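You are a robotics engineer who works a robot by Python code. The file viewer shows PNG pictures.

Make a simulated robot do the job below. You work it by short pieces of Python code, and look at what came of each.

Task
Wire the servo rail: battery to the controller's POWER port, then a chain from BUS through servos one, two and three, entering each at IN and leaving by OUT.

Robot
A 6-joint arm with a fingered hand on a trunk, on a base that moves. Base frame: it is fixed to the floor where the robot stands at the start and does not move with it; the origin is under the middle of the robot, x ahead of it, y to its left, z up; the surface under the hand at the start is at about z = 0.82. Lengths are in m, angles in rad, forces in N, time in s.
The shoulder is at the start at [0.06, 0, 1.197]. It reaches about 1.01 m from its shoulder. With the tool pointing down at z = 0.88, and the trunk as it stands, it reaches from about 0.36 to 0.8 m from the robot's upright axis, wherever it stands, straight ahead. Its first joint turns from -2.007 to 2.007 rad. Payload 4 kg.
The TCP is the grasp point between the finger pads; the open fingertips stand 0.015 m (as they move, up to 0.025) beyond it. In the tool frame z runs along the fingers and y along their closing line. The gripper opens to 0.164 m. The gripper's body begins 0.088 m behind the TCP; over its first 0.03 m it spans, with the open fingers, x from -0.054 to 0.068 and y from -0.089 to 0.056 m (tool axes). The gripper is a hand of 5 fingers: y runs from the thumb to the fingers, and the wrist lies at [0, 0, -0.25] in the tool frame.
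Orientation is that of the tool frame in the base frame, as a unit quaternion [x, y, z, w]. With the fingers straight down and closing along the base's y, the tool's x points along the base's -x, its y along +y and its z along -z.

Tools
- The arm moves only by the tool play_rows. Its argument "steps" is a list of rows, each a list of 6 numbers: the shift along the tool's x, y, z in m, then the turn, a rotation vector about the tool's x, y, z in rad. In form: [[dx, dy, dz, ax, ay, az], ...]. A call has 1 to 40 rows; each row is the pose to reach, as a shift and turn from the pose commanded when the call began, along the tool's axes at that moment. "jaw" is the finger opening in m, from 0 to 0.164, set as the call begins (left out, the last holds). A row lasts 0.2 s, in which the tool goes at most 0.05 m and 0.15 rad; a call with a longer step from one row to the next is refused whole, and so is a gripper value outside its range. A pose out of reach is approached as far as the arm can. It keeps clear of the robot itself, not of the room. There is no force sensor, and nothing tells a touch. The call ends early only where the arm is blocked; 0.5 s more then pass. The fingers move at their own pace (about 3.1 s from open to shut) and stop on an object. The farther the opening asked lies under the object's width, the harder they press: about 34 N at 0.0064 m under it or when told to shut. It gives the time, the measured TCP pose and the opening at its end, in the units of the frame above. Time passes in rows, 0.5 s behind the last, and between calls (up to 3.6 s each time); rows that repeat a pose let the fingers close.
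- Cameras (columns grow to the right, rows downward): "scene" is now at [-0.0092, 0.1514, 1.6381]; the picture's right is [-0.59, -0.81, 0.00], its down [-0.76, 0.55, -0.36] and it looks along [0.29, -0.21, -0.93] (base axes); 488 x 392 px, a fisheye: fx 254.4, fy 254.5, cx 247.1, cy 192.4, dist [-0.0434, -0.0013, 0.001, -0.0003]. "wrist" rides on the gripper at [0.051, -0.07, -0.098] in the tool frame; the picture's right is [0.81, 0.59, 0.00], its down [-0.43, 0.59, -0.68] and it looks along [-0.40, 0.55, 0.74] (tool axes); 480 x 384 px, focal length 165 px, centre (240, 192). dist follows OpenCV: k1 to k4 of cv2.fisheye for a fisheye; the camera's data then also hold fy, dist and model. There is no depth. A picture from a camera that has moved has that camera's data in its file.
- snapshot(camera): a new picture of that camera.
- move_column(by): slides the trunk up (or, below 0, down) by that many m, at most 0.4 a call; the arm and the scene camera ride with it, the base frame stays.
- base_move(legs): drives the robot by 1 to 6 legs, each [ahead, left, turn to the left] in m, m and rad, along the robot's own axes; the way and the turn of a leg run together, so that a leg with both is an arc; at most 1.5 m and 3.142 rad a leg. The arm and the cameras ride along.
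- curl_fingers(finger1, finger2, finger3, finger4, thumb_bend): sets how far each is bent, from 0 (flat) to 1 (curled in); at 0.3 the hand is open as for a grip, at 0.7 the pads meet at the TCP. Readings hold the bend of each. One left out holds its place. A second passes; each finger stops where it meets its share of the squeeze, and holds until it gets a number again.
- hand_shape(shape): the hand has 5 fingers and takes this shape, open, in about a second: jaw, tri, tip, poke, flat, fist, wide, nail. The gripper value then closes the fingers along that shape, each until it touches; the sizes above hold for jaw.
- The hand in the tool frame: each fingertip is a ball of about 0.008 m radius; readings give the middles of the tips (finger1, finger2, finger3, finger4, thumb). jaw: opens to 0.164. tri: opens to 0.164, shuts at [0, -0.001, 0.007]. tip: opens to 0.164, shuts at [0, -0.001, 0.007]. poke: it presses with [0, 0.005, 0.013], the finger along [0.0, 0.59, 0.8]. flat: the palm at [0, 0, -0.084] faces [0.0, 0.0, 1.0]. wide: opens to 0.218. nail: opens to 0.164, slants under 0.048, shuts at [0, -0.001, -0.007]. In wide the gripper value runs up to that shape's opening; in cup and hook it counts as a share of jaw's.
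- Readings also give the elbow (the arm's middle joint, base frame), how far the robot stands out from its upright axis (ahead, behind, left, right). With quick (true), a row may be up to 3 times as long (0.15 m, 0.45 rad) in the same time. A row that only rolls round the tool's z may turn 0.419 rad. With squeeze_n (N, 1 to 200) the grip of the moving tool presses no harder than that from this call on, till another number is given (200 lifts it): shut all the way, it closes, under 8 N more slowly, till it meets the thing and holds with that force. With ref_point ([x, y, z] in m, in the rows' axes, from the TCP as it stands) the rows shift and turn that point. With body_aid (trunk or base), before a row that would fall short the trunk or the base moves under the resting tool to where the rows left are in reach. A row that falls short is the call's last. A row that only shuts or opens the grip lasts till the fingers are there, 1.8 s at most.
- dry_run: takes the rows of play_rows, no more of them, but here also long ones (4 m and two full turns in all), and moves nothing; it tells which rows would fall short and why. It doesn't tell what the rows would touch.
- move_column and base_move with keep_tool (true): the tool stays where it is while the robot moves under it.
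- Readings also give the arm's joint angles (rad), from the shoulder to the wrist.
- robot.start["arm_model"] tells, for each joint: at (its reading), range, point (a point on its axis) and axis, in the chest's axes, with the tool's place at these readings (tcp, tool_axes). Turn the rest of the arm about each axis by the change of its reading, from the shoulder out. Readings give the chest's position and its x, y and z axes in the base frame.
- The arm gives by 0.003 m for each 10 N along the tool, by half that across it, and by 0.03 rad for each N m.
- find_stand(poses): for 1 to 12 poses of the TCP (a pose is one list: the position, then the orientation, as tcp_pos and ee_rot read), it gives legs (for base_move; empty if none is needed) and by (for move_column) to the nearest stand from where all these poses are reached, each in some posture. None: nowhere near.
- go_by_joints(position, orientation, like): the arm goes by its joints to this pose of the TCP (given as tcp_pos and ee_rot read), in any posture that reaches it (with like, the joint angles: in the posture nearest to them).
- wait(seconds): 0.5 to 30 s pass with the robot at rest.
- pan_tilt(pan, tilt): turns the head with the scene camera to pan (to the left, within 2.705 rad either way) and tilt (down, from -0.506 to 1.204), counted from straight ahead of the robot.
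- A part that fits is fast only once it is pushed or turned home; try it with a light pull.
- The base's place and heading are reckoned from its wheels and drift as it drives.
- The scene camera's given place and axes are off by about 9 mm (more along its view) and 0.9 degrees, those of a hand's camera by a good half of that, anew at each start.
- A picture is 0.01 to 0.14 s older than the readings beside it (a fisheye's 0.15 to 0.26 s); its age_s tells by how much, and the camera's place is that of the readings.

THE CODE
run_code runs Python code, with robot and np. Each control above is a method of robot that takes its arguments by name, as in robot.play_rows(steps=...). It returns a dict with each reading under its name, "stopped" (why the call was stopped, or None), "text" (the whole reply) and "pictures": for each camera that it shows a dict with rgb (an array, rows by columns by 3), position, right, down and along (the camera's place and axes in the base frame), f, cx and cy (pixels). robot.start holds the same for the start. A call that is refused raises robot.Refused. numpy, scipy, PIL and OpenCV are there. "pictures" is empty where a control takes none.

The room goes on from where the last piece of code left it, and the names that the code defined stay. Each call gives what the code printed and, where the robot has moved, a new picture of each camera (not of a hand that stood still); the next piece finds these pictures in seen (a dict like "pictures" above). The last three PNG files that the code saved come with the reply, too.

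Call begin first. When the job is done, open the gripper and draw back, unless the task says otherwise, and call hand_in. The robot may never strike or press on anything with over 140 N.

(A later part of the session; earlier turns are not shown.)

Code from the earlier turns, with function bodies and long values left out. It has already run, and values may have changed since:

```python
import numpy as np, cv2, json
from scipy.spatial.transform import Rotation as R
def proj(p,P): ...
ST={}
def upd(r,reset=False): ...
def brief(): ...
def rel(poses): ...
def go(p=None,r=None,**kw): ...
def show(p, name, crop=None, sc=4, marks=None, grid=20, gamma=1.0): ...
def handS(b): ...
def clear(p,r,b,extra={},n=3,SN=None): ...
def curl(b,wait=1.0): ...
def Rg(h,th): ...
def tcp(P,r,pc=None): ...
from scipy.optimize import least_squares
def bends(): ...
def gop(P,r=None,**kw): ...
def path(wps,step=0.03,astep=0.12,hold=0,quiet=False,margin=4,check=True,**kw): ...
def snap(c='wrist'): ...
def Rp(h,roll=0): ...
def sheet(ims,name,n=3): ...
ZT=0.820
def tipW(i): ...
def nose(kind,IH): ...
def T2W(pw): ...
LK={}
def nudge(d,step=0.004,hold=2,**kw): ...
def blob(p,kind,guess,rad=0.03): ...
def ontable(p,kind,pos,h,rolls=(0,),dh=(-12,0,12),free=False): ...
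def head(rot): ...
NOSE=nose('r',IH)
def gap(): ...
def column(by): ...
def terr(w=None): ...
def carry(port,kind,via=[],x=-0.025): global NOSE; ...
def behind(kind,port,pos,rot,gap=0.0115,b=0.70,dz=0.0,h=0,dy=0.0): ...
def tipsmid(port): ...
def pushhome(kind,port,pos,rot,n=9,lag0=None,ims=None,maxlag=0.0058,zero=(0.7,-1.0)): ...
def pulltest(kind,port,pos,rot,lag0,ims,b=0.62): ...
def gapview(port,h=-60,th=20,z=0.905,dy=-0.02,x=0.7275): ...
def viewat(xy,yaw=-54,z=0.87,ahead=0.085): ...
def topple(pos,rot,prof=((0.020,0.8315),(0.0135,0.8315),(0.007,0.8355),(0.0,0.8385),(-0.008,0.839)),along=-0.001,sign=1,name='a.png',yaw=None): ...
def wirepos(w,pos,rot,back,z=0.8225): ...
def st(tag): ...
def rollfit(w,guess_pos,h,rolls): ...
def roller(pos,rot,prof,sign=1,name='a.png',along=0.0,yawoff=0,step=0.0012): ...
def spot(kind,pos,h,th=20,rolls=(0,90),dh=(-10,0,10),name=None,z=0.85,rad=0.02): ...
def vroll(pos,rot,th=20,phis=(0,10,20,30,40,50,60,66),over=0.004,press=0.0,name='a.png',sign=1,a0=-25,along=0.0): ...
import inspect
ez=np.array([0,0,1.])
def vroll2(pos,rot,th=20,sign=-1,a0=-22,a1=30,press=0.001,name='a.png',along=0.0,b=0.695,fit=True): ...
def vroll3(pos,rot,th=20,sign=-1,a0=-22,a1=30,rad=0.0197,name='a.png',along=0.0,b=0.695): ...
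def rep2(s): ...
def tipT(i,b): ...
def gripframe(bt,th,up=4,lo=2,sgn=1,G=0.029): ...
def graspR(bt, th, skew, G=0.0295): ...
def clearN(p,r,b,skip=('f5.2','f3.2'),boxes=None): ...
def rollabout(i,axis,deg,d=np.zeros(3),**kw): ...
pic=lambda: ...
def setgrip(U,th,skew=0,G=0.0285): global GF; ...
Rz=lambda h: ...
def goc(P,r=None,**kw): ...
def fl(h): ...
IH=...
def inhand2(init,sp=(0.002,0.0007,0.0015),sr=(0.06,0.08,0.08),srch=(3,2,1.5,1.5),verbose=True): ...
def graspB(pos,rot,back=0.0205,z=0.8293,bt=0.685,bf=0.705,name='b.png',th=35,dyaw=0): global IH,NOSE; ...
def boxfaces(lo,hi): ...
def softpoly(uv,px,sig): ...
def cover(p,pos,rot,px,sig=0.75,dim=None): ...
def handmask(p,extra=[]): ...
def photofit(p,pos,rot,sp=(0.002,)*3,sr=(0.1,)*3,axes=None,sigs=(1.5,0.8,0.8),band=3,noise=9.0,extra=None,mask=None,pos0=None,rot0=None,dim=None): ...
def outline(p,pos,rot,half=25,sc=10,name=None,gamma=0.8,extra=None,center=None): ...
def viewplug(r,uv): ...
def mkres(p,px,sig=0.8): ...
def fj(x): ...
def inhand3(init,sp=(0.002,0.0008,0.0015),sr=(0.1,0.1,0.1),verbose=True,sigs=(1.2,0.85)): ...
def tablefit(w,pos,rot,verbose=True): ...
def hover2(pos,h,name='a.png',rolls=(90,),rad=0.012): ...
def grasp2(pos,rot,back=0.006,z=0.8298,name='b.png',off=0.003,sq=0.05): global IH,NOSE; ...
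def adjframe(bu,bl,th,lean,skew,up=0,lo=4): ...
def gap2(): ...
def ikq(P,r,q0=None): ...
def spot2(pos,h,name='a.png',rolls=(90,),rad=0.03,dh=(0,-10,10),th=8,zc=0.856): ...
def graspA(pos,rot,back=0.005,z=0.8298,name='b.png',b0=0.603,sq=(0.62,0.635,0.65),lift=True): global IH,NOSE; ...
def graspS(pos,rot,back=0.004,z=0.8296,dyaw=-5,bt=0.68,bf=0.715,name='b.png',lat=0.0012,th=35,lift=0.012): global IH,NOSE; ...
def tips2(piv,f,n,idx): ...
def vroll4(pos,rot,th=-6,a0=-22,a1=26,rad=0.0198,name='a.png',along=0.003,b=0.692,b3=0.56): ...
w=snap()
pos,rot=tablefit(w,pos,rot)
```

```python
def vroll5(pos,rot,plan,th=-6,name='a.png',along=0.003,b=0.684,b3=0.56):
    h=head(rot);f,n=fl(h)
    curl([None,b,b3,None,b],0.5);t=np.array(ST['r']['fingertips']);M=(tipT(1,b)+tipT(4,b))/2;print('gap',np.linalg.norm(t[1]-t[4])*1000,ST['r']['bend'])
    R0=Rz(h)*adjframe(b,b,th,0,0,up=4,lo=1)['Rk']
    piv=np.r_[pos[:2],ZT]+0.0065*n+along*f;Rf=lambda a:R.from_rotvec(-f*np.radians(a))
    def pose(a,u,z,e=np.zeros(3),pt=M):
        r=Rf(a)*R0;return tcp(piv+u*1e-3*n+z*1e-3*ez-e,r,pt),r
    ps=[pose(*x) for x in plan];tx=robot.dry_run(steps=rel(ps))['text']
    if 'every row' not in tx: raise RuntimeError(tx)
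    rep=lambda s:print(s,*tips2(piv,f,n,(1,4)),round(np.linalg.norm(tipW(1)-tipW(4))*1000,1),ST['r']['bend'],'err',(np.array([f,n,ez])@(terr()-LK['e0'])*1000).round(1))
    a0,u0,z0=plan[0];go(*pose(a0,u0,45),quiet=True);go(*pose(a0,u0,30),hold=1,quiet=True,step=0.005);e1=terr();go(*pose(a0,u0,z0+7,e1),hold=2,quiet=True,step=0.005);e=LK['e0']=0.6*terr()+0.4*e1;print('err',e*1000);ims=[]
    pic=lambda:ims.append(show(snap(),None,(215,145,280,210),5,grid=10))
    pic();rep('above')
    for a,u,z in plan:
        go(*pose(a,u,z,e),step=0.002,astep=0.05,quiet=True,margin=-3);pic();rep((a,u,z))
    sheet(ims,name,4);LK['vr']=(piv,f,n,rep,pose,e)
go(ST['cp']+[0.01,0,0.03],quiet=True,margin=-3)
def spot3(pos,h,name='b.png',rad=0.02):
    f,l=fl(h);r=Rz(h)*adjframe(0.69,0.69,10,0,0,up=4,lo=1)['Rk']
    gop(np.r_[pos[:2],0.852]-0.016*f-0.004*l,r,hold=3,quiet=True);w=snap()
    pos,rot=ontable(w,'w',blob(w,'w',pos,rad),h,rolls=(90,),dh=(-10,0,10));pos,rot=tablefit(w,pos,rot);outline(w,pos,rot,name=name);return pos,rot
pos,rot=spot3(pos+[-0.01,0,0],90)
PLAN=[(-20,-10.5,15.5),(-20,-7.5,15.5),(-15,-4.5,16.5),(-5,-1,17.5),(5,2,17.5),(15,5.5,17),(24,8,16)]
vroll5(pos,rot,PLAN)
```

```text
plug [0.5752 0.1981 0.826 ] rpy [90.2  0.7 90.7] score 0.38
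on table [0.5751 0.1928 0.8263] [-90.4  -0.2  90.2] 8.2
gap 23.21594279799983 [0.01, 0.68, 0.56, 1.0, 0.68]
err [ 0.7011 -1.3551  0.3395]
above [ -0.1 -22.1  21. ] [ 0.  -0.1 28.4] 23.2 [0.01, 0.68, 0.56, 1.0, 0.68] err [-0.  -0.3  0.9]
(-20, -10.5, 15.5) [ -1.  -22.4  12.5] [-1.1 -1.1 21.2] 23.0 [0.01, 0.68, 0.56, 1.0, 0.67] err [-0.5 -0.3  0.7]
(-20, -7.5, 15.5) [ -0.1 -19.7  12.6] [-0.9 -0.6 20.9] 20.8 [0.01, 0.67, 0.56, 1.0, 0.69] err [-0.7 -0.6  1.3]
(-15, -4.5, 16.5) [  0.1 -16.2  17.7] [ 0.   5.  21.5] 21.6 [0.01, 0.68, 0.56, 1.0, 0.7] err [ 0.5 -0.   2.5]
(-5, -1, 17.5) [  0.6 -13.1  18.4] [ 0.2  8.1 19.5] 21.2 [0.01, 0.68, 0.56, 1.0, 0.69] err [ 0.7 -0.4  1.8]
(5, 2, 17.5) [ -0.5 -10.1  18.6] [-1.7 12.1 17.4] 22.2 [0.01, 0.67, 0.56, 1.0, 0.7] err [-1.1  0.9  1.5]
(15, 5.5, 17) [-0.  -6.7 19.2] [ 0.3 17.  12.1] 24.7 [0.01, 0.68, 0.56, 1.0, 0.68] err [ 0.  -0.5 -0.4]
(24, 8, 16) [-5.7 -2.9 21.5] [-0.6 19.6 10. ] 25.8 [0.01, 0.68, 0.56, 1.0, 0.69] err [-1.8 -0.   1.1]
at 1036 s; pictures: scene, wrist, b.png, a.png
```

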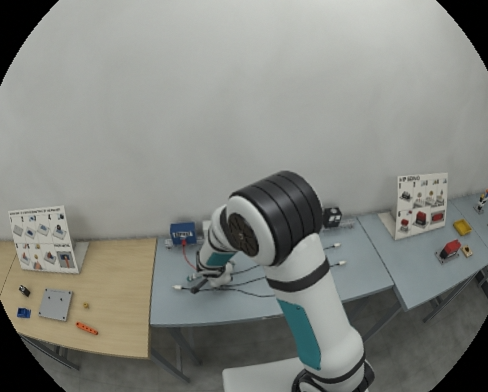

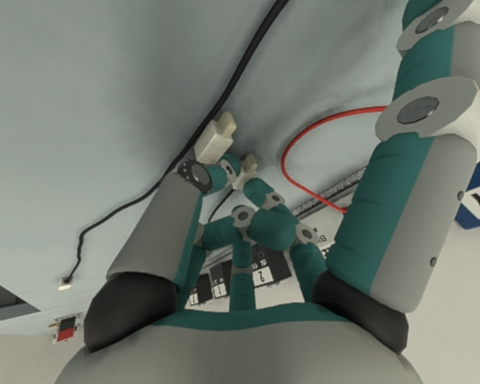

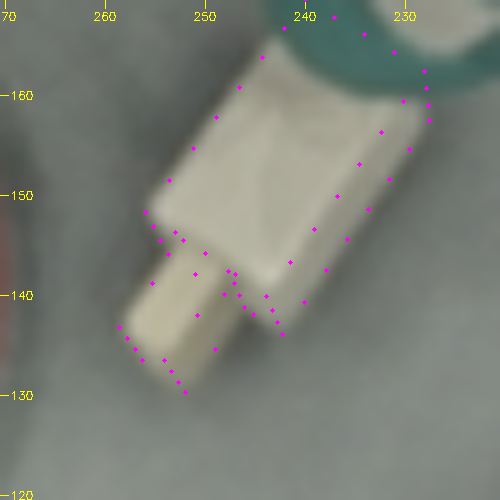

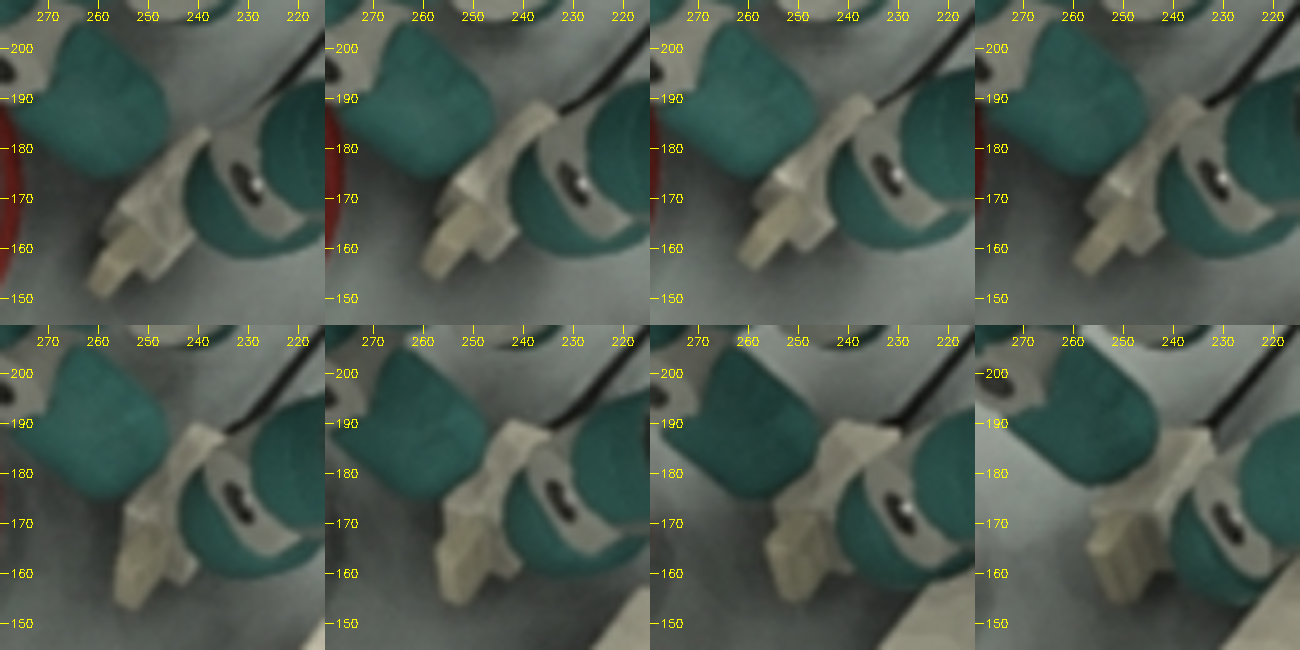

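```python
go(ST['cp']+[0.004,0,0.03],quiet=True,margin=-3,step=0.006)
pos,rot=spot3(pos+[-0.008,0,0],92)
def arc(a,rel=39,rad=17.2,press=1.0,over=0): ph=np.radians(a+rel-44);return (a,round(rad*np.sin(ph)+over,1),round(rad*np.cos(ph)+1.5-press,1))
PLAN=[(-28,-11.7,14.8),(-28,-8.8,15.0)]+[arc(a,over=o) for a,o in ((-18,1),(-6,1.5),(6,2),(18,2.5),(28,3))];print(PLAN)
vroll5(pos,rot,PLAN,b=0.687,b3=0.615,th=-7)
```

```text
plug [0.5638 0.1991 0.826 ] rpy [ 90.5   0.7 102.2] score 0.3
on table [0.5662 0.1889 0.8252] [-89.7  -0.1 102.4] 9.5
[(-28, -11.7, 14.8), (-28, -8.8, 15.0), (-18, np.float64(-5.7), np.float64(16.3)), (-6, np.float64(-1.8), np.float64(17.4)), (6, np.float64(2.3), np.float64(17.7)), (18, np.float64(6.4), np.float64(17.3)), (28, np.float64(9.7), np.float64(16.3))]
gap 22.718494668441394 [0.01, 0.68, 0.61, 1.0, 0.68]
err [-0.3226 -2.5649 -0.7229]
above [ -0.  -24.6  17.9] [-0.1 -3.7 26.8] 22.7 [0.01, 0.68, 0.61, 1.0, 0.68] err [-0.1 -0.6 -0.1]
(-28, -11.7, 14.8) [  0.6 -24.2  11.4] [ 0.5 -3.3 20.3] 22.7 [0.01, 0.68, 0.61, 1.0, 0.68] err [ 0.2 -1.2  0.2]
(-28, -8.8, 15.0) [ -0.1 -21.6  10.6] [-0.1 -0.8 19.5] 22.7 [0.01, 0.68, 0.61, 1.0, 0.69] err [-0.1 -1.1  0.2]
(-18, np.float64(-5.7), np.float64(16.3)) [  1.  -18.5  14.4] [ 2.  4. 25.] 25.0 [0.01, 0.68, 0.61, 1.0, 0.65] err [ 0.5 -0.4 -0.3]
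(-6, np.float64(-1.8), np.float64(17.4)) [  1.7 -12.3  19.8] [ 1.4 10.9 18.8] 23.2 [0.01, 0.7, 0.61, 1.0, 0.67] err [ 0.2 -1.1  1. ]
(6, np.float64(2.3), np.float64(17.7)) [ 1.  -8.  20.8] [-0.2 12.4 18. ] 20.6 [0.01, 0.7, 0.61, 1.0, 0.67] err [ 0.5 -1.2 -0.1]
(18, np.float64(6.4), np.float64(17.3)) [ 0.6  0.8 22.5] [ 2.1 17.7 12.7] 19.6 [0.01, 0.71, 0.61, 1.0, 0.69] err [0.2 0.2 0.7]
(28, np.float64(9.7), np.float64(16.3)) [ 1.   7.2 22.5] [ 0.7 20.2 12.3] 16.5 [0.01, 0.72, 0.61, 1.0, 0.68] err [-0.1  0.3  0.8]
at 1055 s; pictures: scene, wrist, b.png, a.png
```

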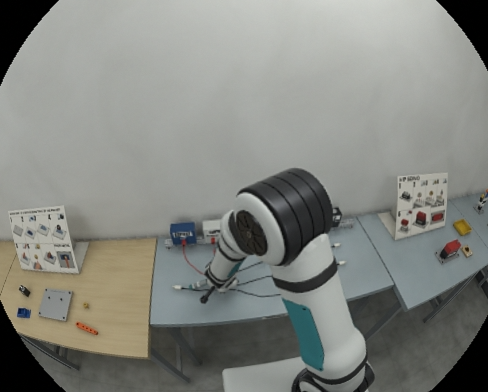

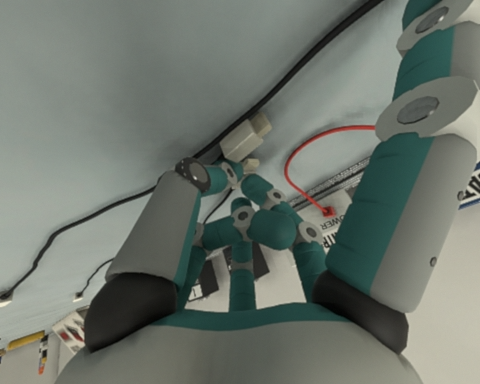

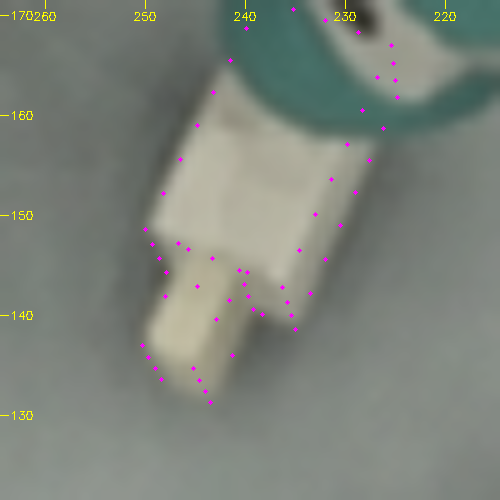

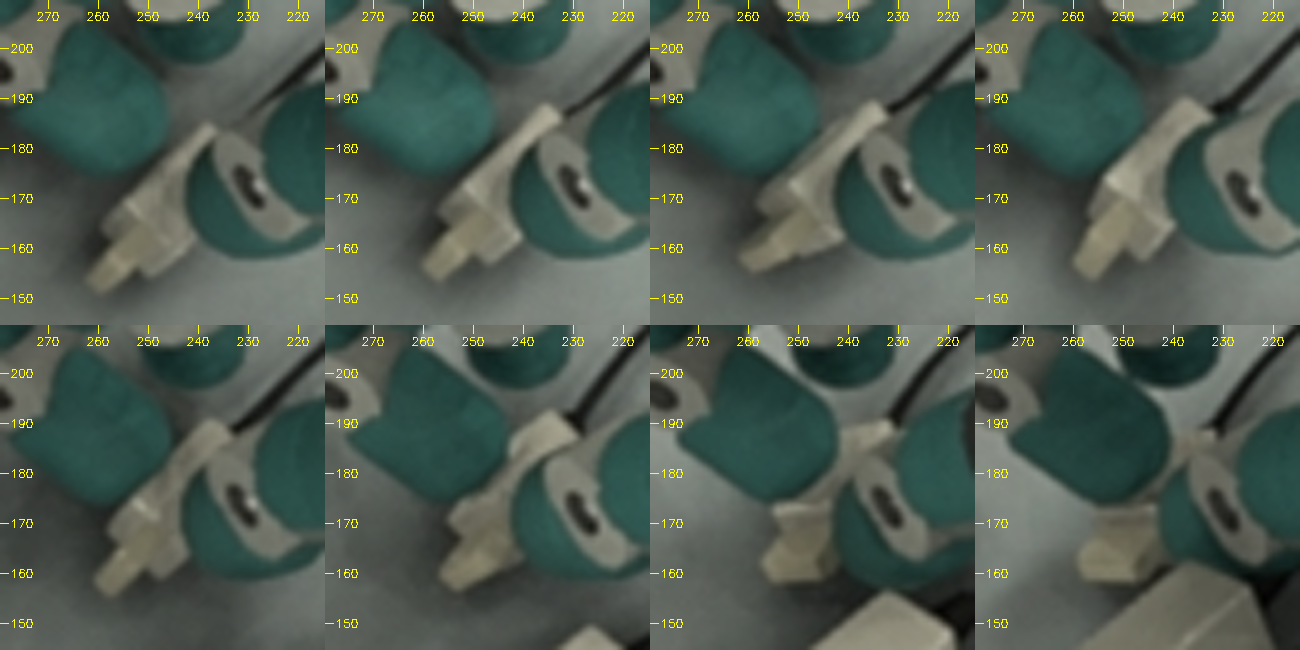

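```python
piv,f,n,rep,pose,e=LK['vr'];ims=[];pic=lambda:ims.append(show(snap(),None,(210,145,280,215),5,grid=10))
def rep(s): print(s,*tips2(piv,f,n,(1,4,2)),ST['r']['bend'],'f2 tool',(np.array(ST['r']['fingertips'][1])*1000).round(1),'err',(np.array([f,n,ez])@(terr()-LK['e0'])*1000).round(1))
curl([None,None,None,None,0.672],0);pic();rep('th')
rollabout(1,f,14);pic();rep('unroll')
curl([None,None,None,None,0.63],0);pic();rep('th')
rollabout(1,f,12);pic();rep('unroll')
sheet(ims,'a.png',4)
w=snap();a,b,inf=photofit(w,np.r_[(piv+0.007*n-0.003*f)[:2],0.8268],Rp(head(rot),0),sp=(0.003,0.003,0.0005),sr=(0.05,0.02,0.15),sigs=(2.5,1.5,0.85));outline(w,a,b,name='b.png')
print(a,b.as_euler('xyz',degrees=True),inf['rms'],'f2 in plug',b.inv().apply(tipW(1)-a)*1000)
```

```text
th [ 1.   6.7 22.5] [ 0.3 21.5 11. ] [-25.2  -2.1  26.1] [0.01, 0.72, 0.61, 1.0, 0.67] f2 tool [5.3 3.5 3.4] err [-0.3 -0.2  0.9]
unroll [ 1.5  5.4 22.3] [ 1.  22.5 14.7] [-24.7  -4.   23.8] [0.01, 0.72, 0.61, 1.0, 0.67] f2 tool [5.3 3.5 3.4] err [ 0.5 -1.4  0.7]
th [ 1.5  5.4 22.4] [ 3.6 30.1 11. ] [-24.8  -3.9  23.8] [0.01, 0.72, 0.61, 1.0, 0.63] f2 tool [5.3 3.5 3.4] err [ 0.4 -1.4  0.8]
unroll [ 1.8  6.9 22. ] [ 4.5 32.2 17.7] [-24.4  -2.6  21.4] [0.01, 0.72, 0.61, 1.0, 0.63] f2 tool [5.3 3.5 3.4] err [ 0.9 -0.   0.1]
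[0.5538 0.1869 0.8283] [ -4.041    3.3762 109.2947] 8.25407214968114 f2 in plug [ 3.2793 -0.658  13.8754]
at 1060 s; pictures: scene, wrist, a.png, b.png
```

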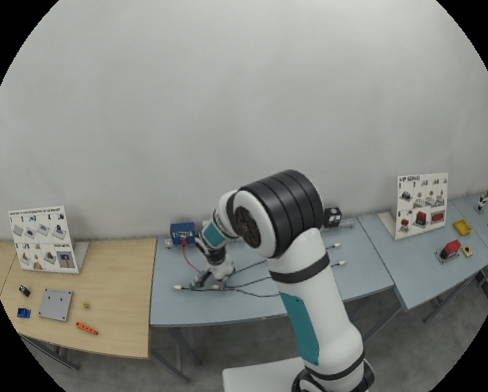

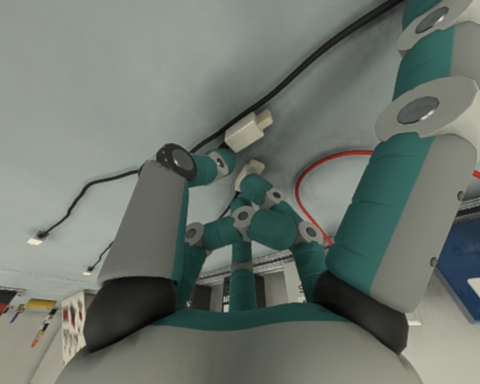

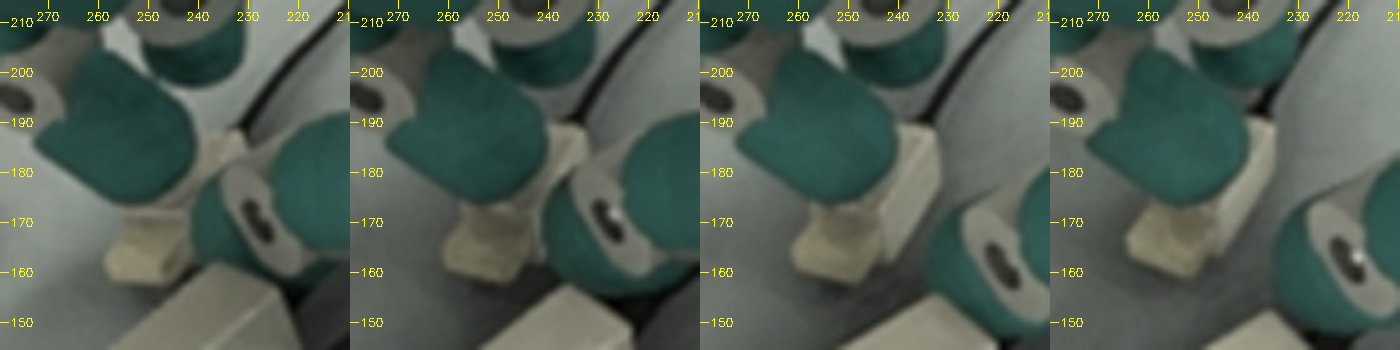

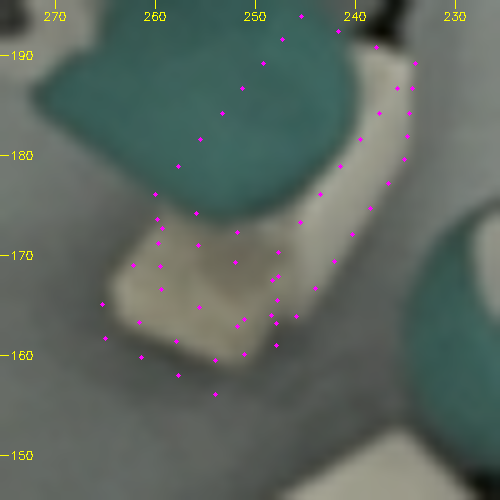

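```python
ims=[];pic=lambda:ims.append(show(snap(),None,(210,145,280,215),5,grid=10))
def about(i,r,d=np.zeros(3),n=None,**kw):
    t=np.array(ST['r']['fingertips'][i]);P=ST['cp']+ST['cR'].apply(t);r0=ST['cR'];rv=(r*r0.inv()).as_rotvec();k=max(1,int(np.linalg.norm(rv)/0.1)+1)
    wps=[]
    for j in range(1,k+1):
        rj=R.from_rotvec(rv*j/k)*r0;wps.append((P+d*j/k-rj.apply(t),rj))
    path(wps,step=0.003,astep=0.06,quiet=True,margin=-4,**kw)
def flatfit(g,h,name=None,w=None):
    w=w or snap();a,b,inf=photofit(w,np.r_[g[:2],0.8272],Rp(h,0),sp=(0.003,0.003,0.0005),sr=(0.05,0.02,0.15),sigs=(2.5,1.5,0.85))
    print('  flat',a,b.as_euler('xyz',degrees=True).round(1),round(inf['rms'],1),'f2,th,f3 in plug',*[(Rp(head(b)).inv().apply(tipW(i)-np.r_[a[:2],ZT])*1000).round(1) for i in (1,4,2)]);LK['im']=outline(w,a,b,25,7,name);return a,b
h=105;f,l=fl(h)
about(1,ST['cR'],np.array([0.02,0.0,0]));pic();rep('drag')
about(1,Rg(100,0));pic();rep('yaw')
a,b=flatfit(tipW(1)-0.004*f,100);ims.append(LK['im'])
sheet(ims,'a.png',3)
```

```text
drag [ -3.  -12.8  21.3] [ 0.7 11.6 16.8] [-29.8 -23.1  20.4] [0.01, 0.72, 0.61, 1.0, 0.63] f2 tool [5.1 2.6 3. ] err [ 0.8 -0.7 -0.5]
yaw [ -2.2 -14.8  22.1] [-13.    8.9  19. ] [-19.7 -36.3  18.2] [0.01, 0.72, 0.61, 1.0, 0.63] f2 tool [5.4 4.3 3.2] err [ 0.9 -1.3  0.5]
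  flat [0.5737 0.1907 0.8287] [ -3.8   3.3 109.6] 9.3 f2,th,f3 in plug [ 1.3 -0.8 22.1] [-7.7 24.2 19. ] [-17.9 -20.1  18.2]
at 1065 s; pictures: scene, wrist, a.png
```

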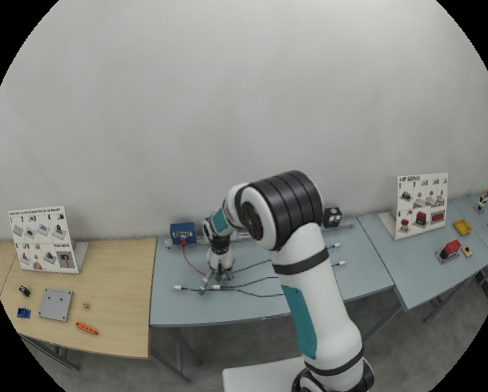

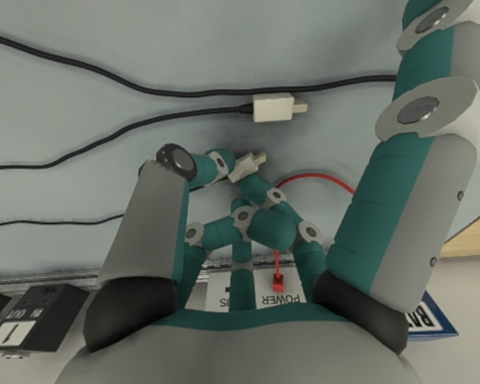

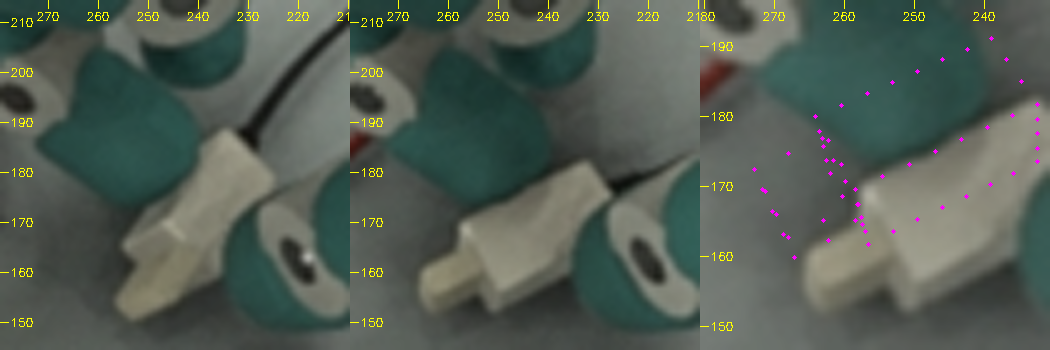

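```python
def shove(pos,h,dist,side=1,along=0.0):
    # push a lying plug sideways with the thumb (side=1: from its left) or finger 3 (side=-1)
    f,l=fl(h);i=4 if side>0 else 2
    curl([None,0.5,0.55,None,0.55],1.0);r=R.from_rotvec(-side*f*np.radians(6))*Rg(h,5);t=np.array(ST['r']['fingertips'][i]);P=np.r_[pos[:2],0.8318]+side*0.02*l+along*f
    go(tcp(P+[0,0,0.03],r,t),r,quiet=True);go(tcp(P,r,t),r,quiet=True,step=0.006,margin=-1)
    go(tcp(P-side*(dist+0.0055)*l,r,t),r,quiet=True,step=0.005,margin=-1);go(ST['cp']+side*0.003*l+[0,0,0.03],quiet=True,margin=-1,step=0.01)
    return pos-side*dist*l
nudge([0,0,0.02],margin=-3)
pos,rot=spot3(np.array([0.566,0.19,0.826]),102)
g=shove(pos,head(rot),0.02)
curl([None,0.6,0.6,None,0.62],1.0)
pos,rot=spot3(g,92)
```

```text
plug [0.5635 0.1902 0.826 ] rpy [ 90.2  -0.2 110.9] score 0.38
on table [0.5645 0.1874 0.8259] [-90.   -0.1 110.4] 9.9
plug [0.5839 0.192  0.8262] rpy [90.6 -0.5 96.3] score 0.52
on table [0.584  0.192  0.8262] [-89.7  -0.5  96.7] 6.2
at 1081 s; pictures: scene, wrist, b.png
```

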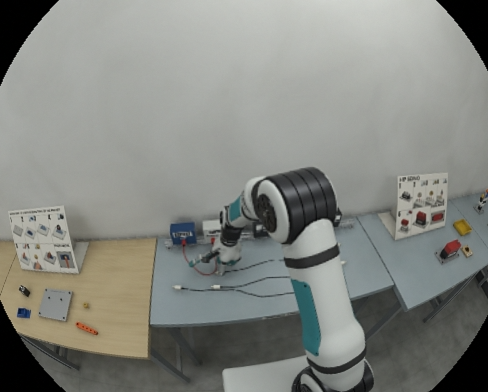

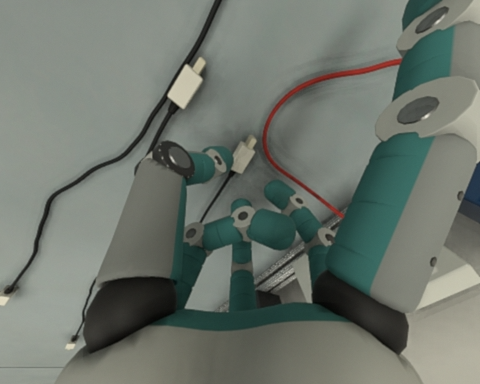

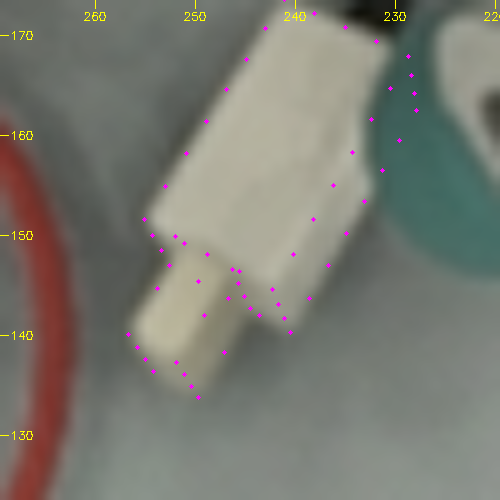

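```python
src=inspect.getsource(handS).replace('np.arange(-0.15,-0.33,-0.02)','np.arange(-0.15,-0.28,-0.02)');exec(src)
vroll5(pos,rot,PLAN,b=0.687,b3=0.615,th=-7,along=0.005)
```

```text
gap 23.15361742795281 [0.01, 0.68, 0.61, 1.0, 0.68]
err [-0.4935 -3.4641 -1.6991]
above [  1.4 -22.3  16.1] [ 0.7 -1.3 25.9] 23.2 [0.01, 0.68, 0.61, 1.0, 0.68] err [ 0.2 -0.   0. ]
(-28, -11.7, 14.8) [  1.2 -23.7  11. ] [ 0.4 -2.7 20.8] 23.2 [0.01, 0.68, 0.61, 1.0, 0.68] err [ 0.7 -1.4  1.3]
(-28, -8.8, 15.0) [  0.9 -20.8  11.9] [ 1.7  1.1 23.1] 24.6 [0.01, 0.68, 0.61, 1.0, 0.68] err [ 0.1 -0.6  1.6]
(-18, np.float64(-5.7), np.float64(16.3)) [  2.  -17.1  17.4] [ 1.9  6.3 23.2] 24.1 [0.01, 0.68, 0.61, 1.0, 0.66] err [ 0.9 -0.   1.8]
(-6, np.float64(-1.8), np.float64(17.4)) [  1.8 -14.9  18.5] [ 1.8  8.  19.2] 22.9 [0.01, 0.68, 0.61, 1.0, 0.69] err [1.4 0.3 0.8]
(6, np.float64(2.3), np.float64(17.7)) [ -1.1 -13.2  17.9] [-0.5 10.8 15.3] 24.2 [0.01, 0.66, 0.61, 1.0, 0.69] err [-0.5 -0.6 -0.3]
(18, np.float64(6.4), np.float64(17.3)) [ 0.4 -7.3 19.8] [ 1.6 15.1 11.1] 24.1 [0.01, 0.67, 0.61, 1.0, 0.68] err [ 1.  -0.4 -1.5]
(28, np.float64(9.7), np.float64(16.3)) [ 0.3 -1.3 21.6] [ 0.8 18.3  9.5] 23.0 [0.01, 0.68, 0.61, 1.0, 0.68] err [ 0.6  0.2 -1.3]
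at 1096 s; pictures: scene, wrist, a.png
```

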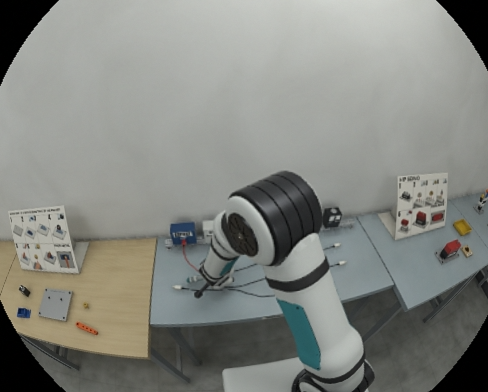

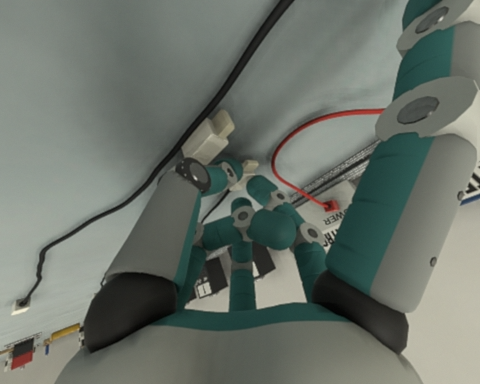

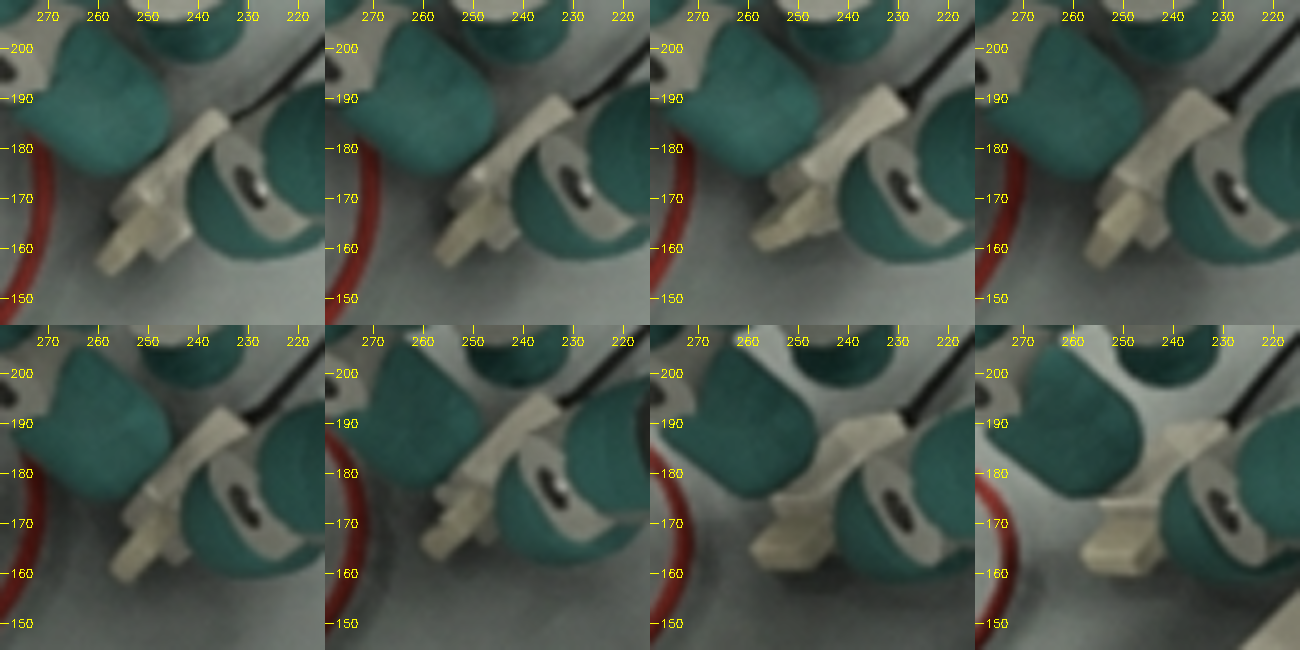

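```python
piv,f,n,_,pose,e=LK['vr'];ims=[];pic=lambda:ims.append(show(snap(),None,(210,145,280,215),5,grid=10))
curl([None,0.705,None,None,None],0.5);pic();rep('f2')
curl([None,0.72,None,None,None],0.5);pic();rep('f2')
sheet(ims,'a.png',4)
```

```text
f2 [-1.   1.5 20.7] [ 1.3 18.6 10.3] [-24.3  -2.7  26.9] [0.01, 0.69, 0.61, 1.0, 0.68] f2 tool [4.6 8.1 6.9] err [ 0.2  0.1 -0.4]
f2 [-1.3  1.8 19.7] [ 1.5 18.5 10.6] [-24.1  -2.7  27.2] [0.01, 0.7, 0.61, 1.0, 0.68] f2 tool [3.9 7.3 7.9] err [ 0.4  0.  -0.2]
at 1099 s; pictures: scene, wrist, a.png
```

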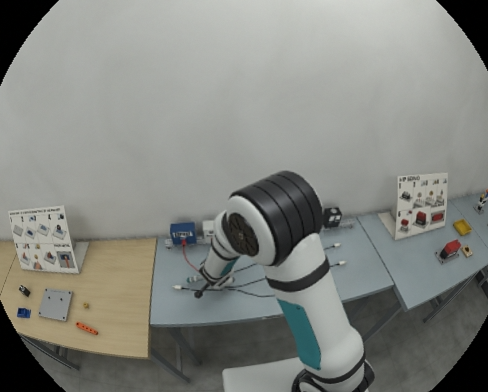

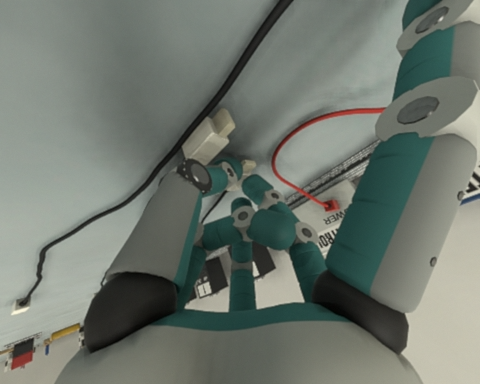

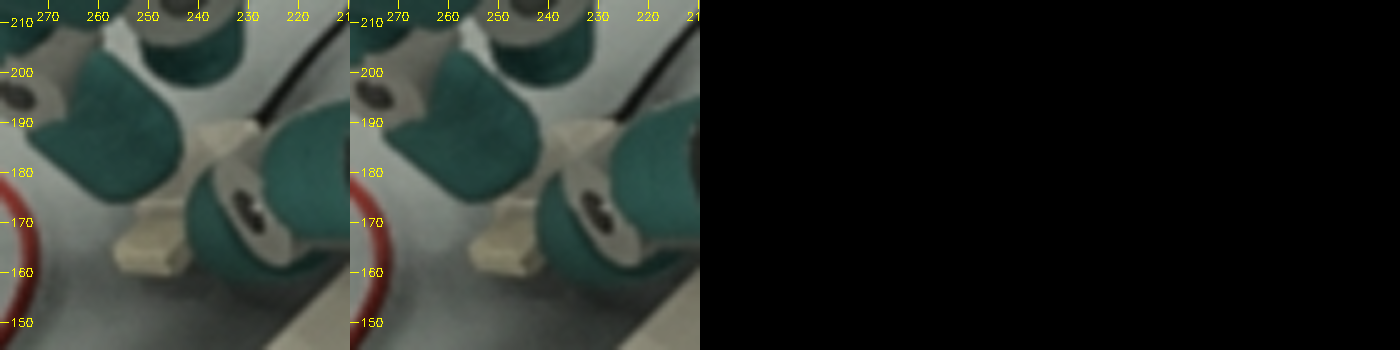

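```python
ims=[]
for k in range(3):
    go(ST['cp']+0.001*ez,step=0.002,quiet=True,margin=-5);pic();rep('up')
    if (tipW(4)-tipW(1))@n<0.0138: break
sheet(ims,'a.png',4)
```

```text
up [-1.4  1.4 19.8] [ 1.4 18.1 10.7] [-24.2  -3.1  27.3] [0.01, 0.7, 0.61, 1.0, 0.68] f2 tool [3.9 7.3 7.9] err [ 0.3 -0.4 -1. ]
up [-1.4  1.4 19.4] [ 2.1 19.4 10.1] [-24.2  -3.1  26.9] [0.01, 0.7, 0.61, 1.0, 0.68] f2 tool [3.9 7.3 7.9] err [ 0.5 -0.4 -1.3]
up [-0.9  1.7 22. ] [ 2.6 19.7 12.7] [-23.7  -2.8  29.5] [0.01, 0.7, 0.61, 1.0, 0.68] f2 tool [3.9 7.3 7.9] err [ 1.  -1.2 -0.8]
at 1101 s; pictures: scene, wrist, a.png
```

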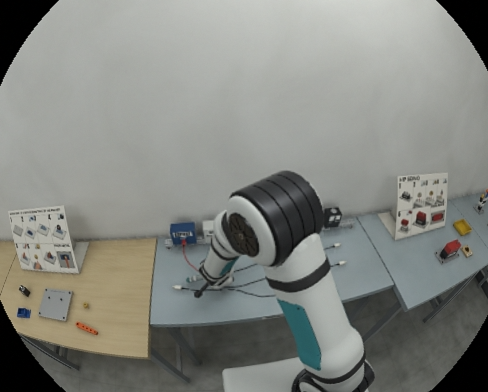

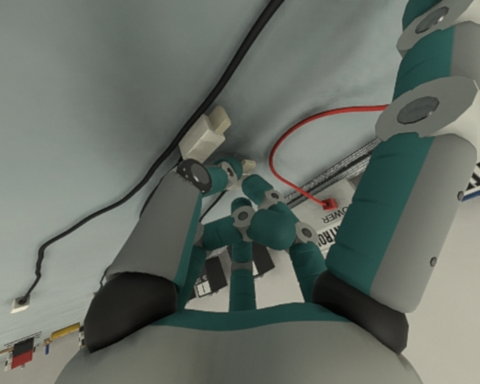

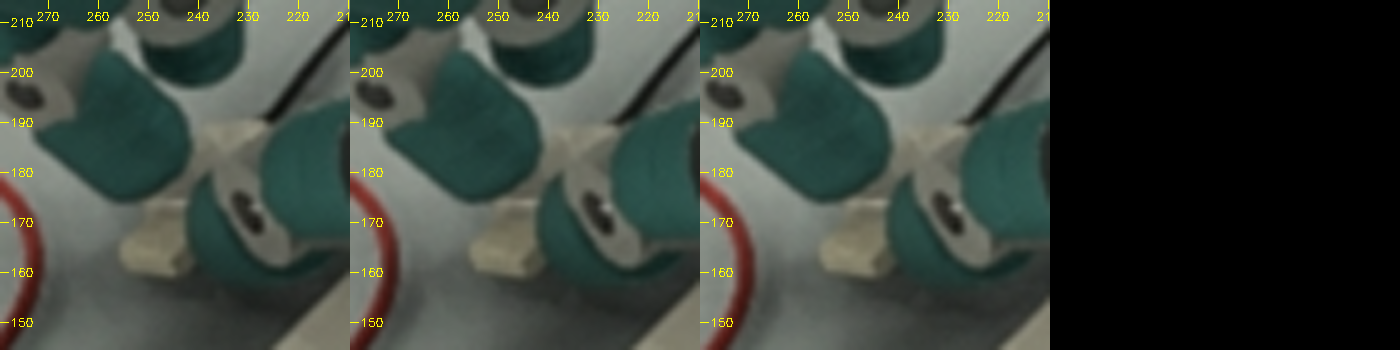

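```python
w=snap();best=None
g=(tipW(1)+tipW(4))/2;g=g-0.006*f-0.004*n;g[2]=0.8285
for ro in (-15,0,15):
  for dh in (-10,5):
    a,b,inf=photofit(w,g,Rp(head(rot)+dh,ro),sp=(0.004,0.004,0.003),sr=(0.3,0.1,0.2),sigs=(2.5,1.5,0.85));print(a,b.as_euler('xyz',degrees=True).round(1),round(inf['rms'],1),inf['n'],*[(b.inv().apply(tipW(i)-a)*1000).round(1) for i in (1,4)])
    if best is None or inf['rms']<best[0]: best=(inf['rms'],a,b)
outline(w,best[1],best[2],25,14,'a.png')
```

```text
[0.5601 0.1951 0.8326] [-8.4 -2.3 87.2] 12.0 652 [  1.1 -16.5   7.1] [1.2 3.  0.6]
[0.55   0.1984 0.8367] [-5.6 -0.  68.1] 13.0 626 [  6.4 -25.2   2.8] [ 0.8 -6.9 -4.7]
[0.55   0.1984 0.8366] [-5.6  0.1 67.6] 13.0 623 [  6.7 -25.1   2.9] [ 1.  -6.8 -4.6]
[0.55   0.1984 0.8367] [-5.6  0.  67.9] 13.0 624 [  6.5 -25.2   2.9] [ 0.9 -6.9 -4.7]
[0.5589 0.1941 0.8292] [  5.4 -12.3  53.3] 12.5 487 [ 13.2 -11.6  11.4] [1.6 3.2 3. ]
[0.55   0.1984 0.8367] [-5.5  0.1 68. ] 13.0 620 [  6.5 -25.2   3. ] [ 0.9 -6.9 -4.6]
at 1101 s; pictures: a.png
```

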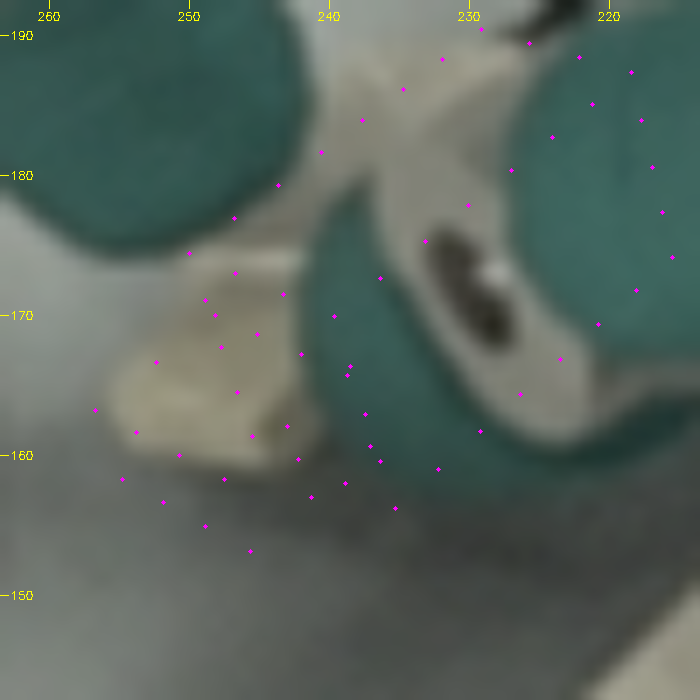

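```python
ims=[]
go(ST['cp']-0.002*ez,step=0.002,quiet=True,margin=-5);rep('down')
curl([None,0.70,0.55,None,0.675],0);pic();rep('ease')
def reorient_path(Rt_,i,rolldir,k=10):
    # yaw, roll on the ball in direction rolldir, yaw
    r0=ST['cR'];D=Rt_*r0.inv();u=D.inv().apply(ez);beta=np.arccos(u[2]);ax0=np.cross(u,ez);ax0/=np.linalg.norm(ax0)
    ax=np.cross(ez,rolldir);ax/=np.linalg.norm(ax);p1=np.degrees(np.arctan2(np.cross(ax0,ax)[2],ax0@ax))
    mid=R.from_rotvec(ax*beta)*Rz(p1)*r0;p2=np.degrees((Rt_*mid.inv()).as_rotvec()[2])
    print('pre-yaw %.1f tilt %.1f post-yaw %.1f'%(p1,np.degrees(beta),p2))
    return [[Rz(p1*s)*r0 for s in np.linspace(0,1,4)[1:]],[R.from_rotvec(ax*beta*s)*Rz(p1)*r0 for s in np.linspace(0,1,k+1)[1:]],[Rz(p2*s)*mid for s in np.linspace(0,1,6)[1:]]]
h=head(rot);Rt_=R.from_rotvec(-f*np.radians(5))*Rg(h,42)
t=np.array(ST['r']['fingertips']);P=tipW(1)
for lat in (0,0.2):
    seg=reorient_path(Rt_,1,-f+lat*n)
    for r_ in [seg[0][-1],seg[1][4],seg[1][-1],seg[2][2],seg[2][-1]]:
        print('   ',*[(np.array([f,n,ez])@r_.apply(t[j]-t[1])*1000).round(1) for j in (4,2)],clear(P-r_.apply(t[1]),r_,bends(),n=1))
sheet(ims,'a.png',1)
```

```text
down [-1.9  1.5 21.1] [ 1.6 19.5 11.8] [-24.7  -3.   28.6] [0.01, 0.7, 0.61, 1.0, 0.68] f2 tool [3.9 7.3 7.9] err [ 0.8 -0.6  0.1]
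ease [-0.1  0.3 21.3] [ 0.8 17.6 10.8] [-34.9  -7.4  32.1] [0.01, 0.69, 0.55, 1.0, 0.69] f2 tool [6.  7.7 8.1] err [ 0.2 -0.6  1.2]
pre-yaw 9.0 tilt 35.6 post-yaw 39.9
    [-2.3 17.7 -9.6] [-32.7 -14.   11.1] [(np.float64(4.9), 'table', 'f5.2')]
    [ 0.7 17.7 -9.9] [-34.5 -14.    0.6] [(np.float64(4.5), 'table', 'f5.2')]
    [ 3.7 17.7 -9.2] [-33.1 -14.   -9.9] [(np.float64(3.8), 'table', 'f3.2')]
    [-3.8 17.6 -9.2] [-24.5 -26.2  -9.9] [(np.float64(3.8), 'table', 'f3.2')]
    [-8.5 15.9 -9.2] [-16.3 -32.   -9.9] [(np.float64(3.8), 'table', 'f3.2')]
pre-yaw -2.3 tilt 35.6 post-yaw 51.3
    [ 1.2 17.8 -9.6] [-34.8  -7.3  11.1] [(np.float64(4.9), 'table', 'f5.2')]
    [ 4.2 17.2 -9.9] [-36.6  -7.    0.6] [(np.float64(4.5), 'table', 'f5.2')]
    [ 7.1 16.6 -9.2] [-35.2  -7.3  -9.9] [(np.float64(3.8), 'table', 'f3.2')]
    [-2.4 17.9 -9.2] [-26.5 -24.2  -9.9] [(np.float64(3.8), 'table', 'f3.2')]
    [-8.5 15.9 -9.2] [-16.3 -32.   -9.9] [(np.float64(3.8), 'table', 'f3.2')]
at 1103 s; pictures: scene, wrist, a.png
```

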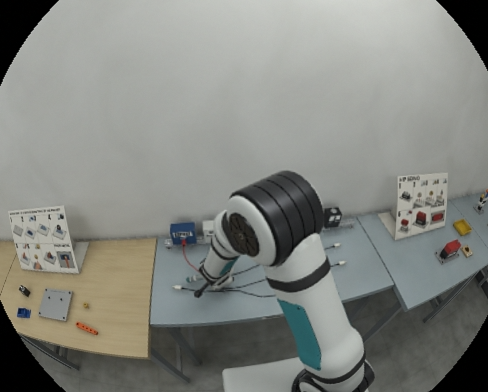

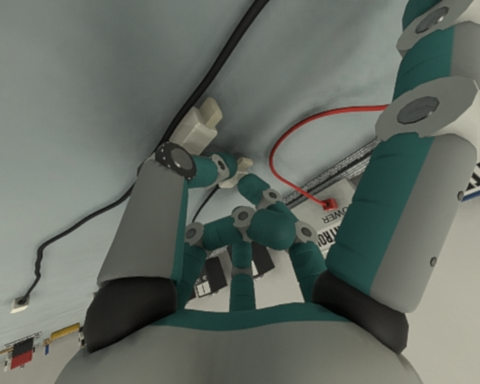

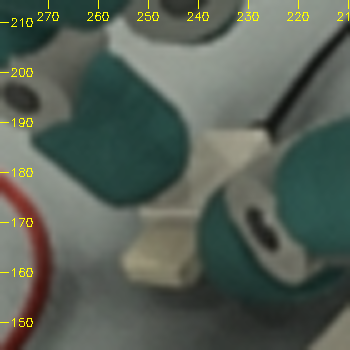

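```python
upd(robot.wait(seconds=0.5));rep('now');w=snap()
g=tipW(1)+0.003*n-0.004*f
best=None
for dh in (-15,0):
    a,b,inf=photofit(w,np.r_[g[:2],0.8272],Rp(head(rot)+dh,0),sp=(0.004,0.004,0.001),sr=(0.1,0.02,0.15),sigs=(2.5,1.5,0.85));print(a,b.as_euler('xyz',degrees=True).round(1),round(inf['rms'],1),inf['n'],*[(b.inv().apply(tipW(i)-a)*1000).round(1) for i in (1,4)])
    if best is None or inf['rms']<best[0]: best=(inf['rms'],a,b)
outline(w,best[1],best[2],30,12,'a.png',gamma=0.7)
```

```text
now [ 0.5  6.2 22.9] [ 5.3 25.1 11.3] [-33.3  -8.5  33.1] [0.01, 0.72, 0.55, 1.0, 0.62] f2 tool [2.8 2.9 4.3] err [ 1.5 -0.9  1.3]
[0.5657 0.1879 0.8264] [ 0.9 -2.2 60.6] 12.9 692 [10.1 -0.1 16.2] [ 2.4 17.8  4.5]
[0.563  0.191  0.8279] [-5.8  1.1 85.4] 12.9 800 [ 5.2 -8.8 14.3] [ 6.5 11.7  4.8]
at 1103 s; pictures: scene, wrist, a.png
```

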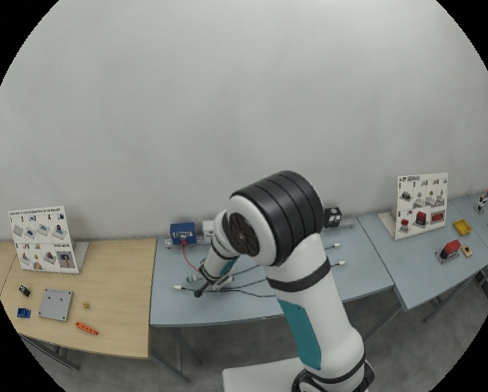

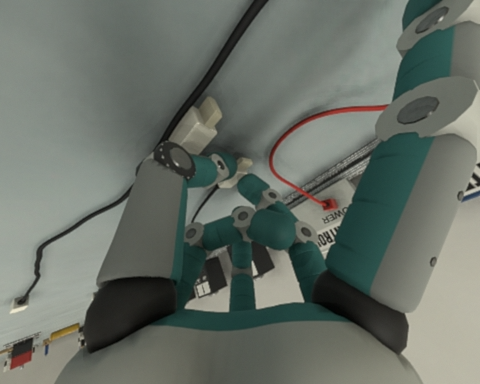

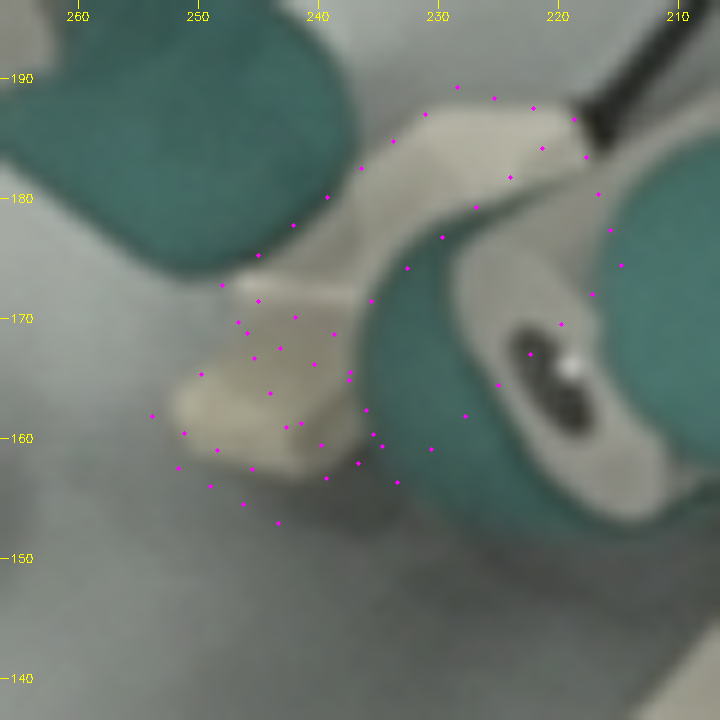

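```python
def pnp(w,X,uv,pos,rot,sz=0.0015):
    X=np.array(X)*1e-3;uv=np.array(uv,float)
    fn=lambda x:np.r_[((proj(w,(rot*R.from_rotvec(x[3:])).apply(X)+pos+x[:3])-uv)/0.6).ravel(),x[2]/sz,x[3:5]/0.2]
    so=least_squares(fn,np.zeros(6),x_scale=[1e-3]*3+[0.05]*3);a,b=pos+so.x[:3],rot*R.from_rotvec(so.x[3:])
    print(a,b.as_euler('xyz',degrees=True).round(1),'res',(so.fun[:-3]*0.6).round(1),'tips',*[(b.inv().apply(tipW(i)-a)*1000).round(1) for i in (1,4,2)]);return a,b
a,b=pnp(w,[(12,-5.75,6.5),(-12,-5.75,6.5),(-12,5.75,6.5),(20.8,-5.25,2.4),(20.8,-5.25,-2.4),(20.8,5.25,-2.4),(20.8,5.25,2.4)],[(246.8,173),(230.5,187.5),(219,187.3),(252,163),(250,158),(240.5,156.7),(241.5,161.5)],np.r_[g[:2],0.8275],Rp(90,0))
outline(w,a,b,30,12,'a.png',gamma=0.7,extra=proj(w,np.array([tipW(1),tipW(4),tipW(1)-0.008*ez])))
```

```text
[0.5636 0.1902 0.8275] [-0.2 -6.5 97. ] res [ 0.1  0.6 -0.4 -0.1  0.5 -0.  -0.1  0.1 -0.1 -0.1 -0.6 -0.6  0.4  0.1] tips [ 6.6 -7.8 14.8] [10.1 11.1  2.8] [-25.9 -22.4  28.7]
at 1103 s; pictures: a.png
```

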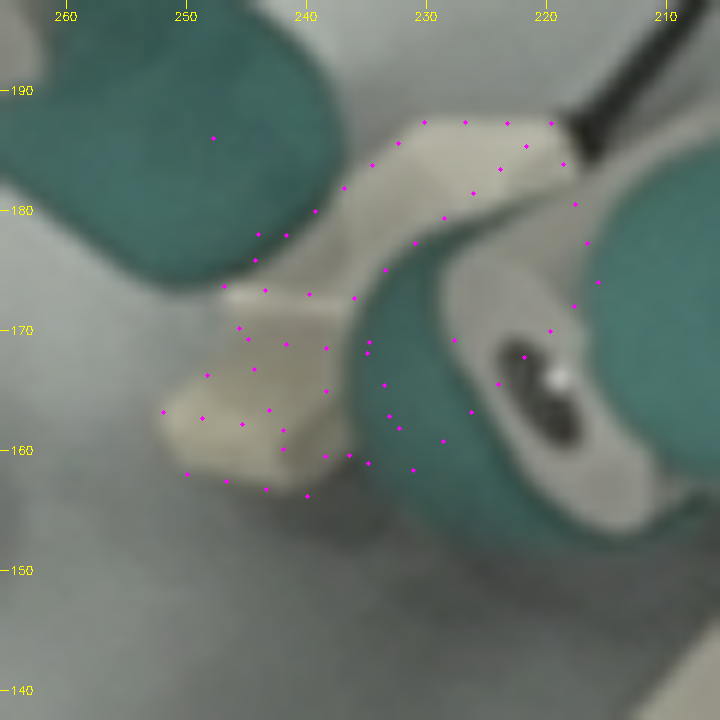

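```python
ims=[];pic=lambda:ims.append(show(snap(),None,(205,145,275,215),5,grid=10))
curl([None,0.735,None,None,None],1.0);pic();rep('f2')
curl([None,0.75,None,None,None],1.0);pic();rep('f2')
sheet(ims,'a.png',4)
```

```text
f2 [ 1.3  7.6 23.1] [ 5.9 25.9 11.3] [-33.3  -8.6  33. ] [0.01, 0.73, 0.55, 1.0, 0.62] f2 tool [3.  1.5 3.4] err [ 1.8 -1.2  1.3]
f2 [-2.   6.2 24.4] [ 4.  24.9 11.8] [-35.3 -10.   33.2] [0.01, 0.73, 0.55, 1.0, 0.62] f2 tool [2.  2.5 2.5] err [ 0.9 -1.6  1.2]
at 1108 s; pictures: scene, wrist, a.png
```

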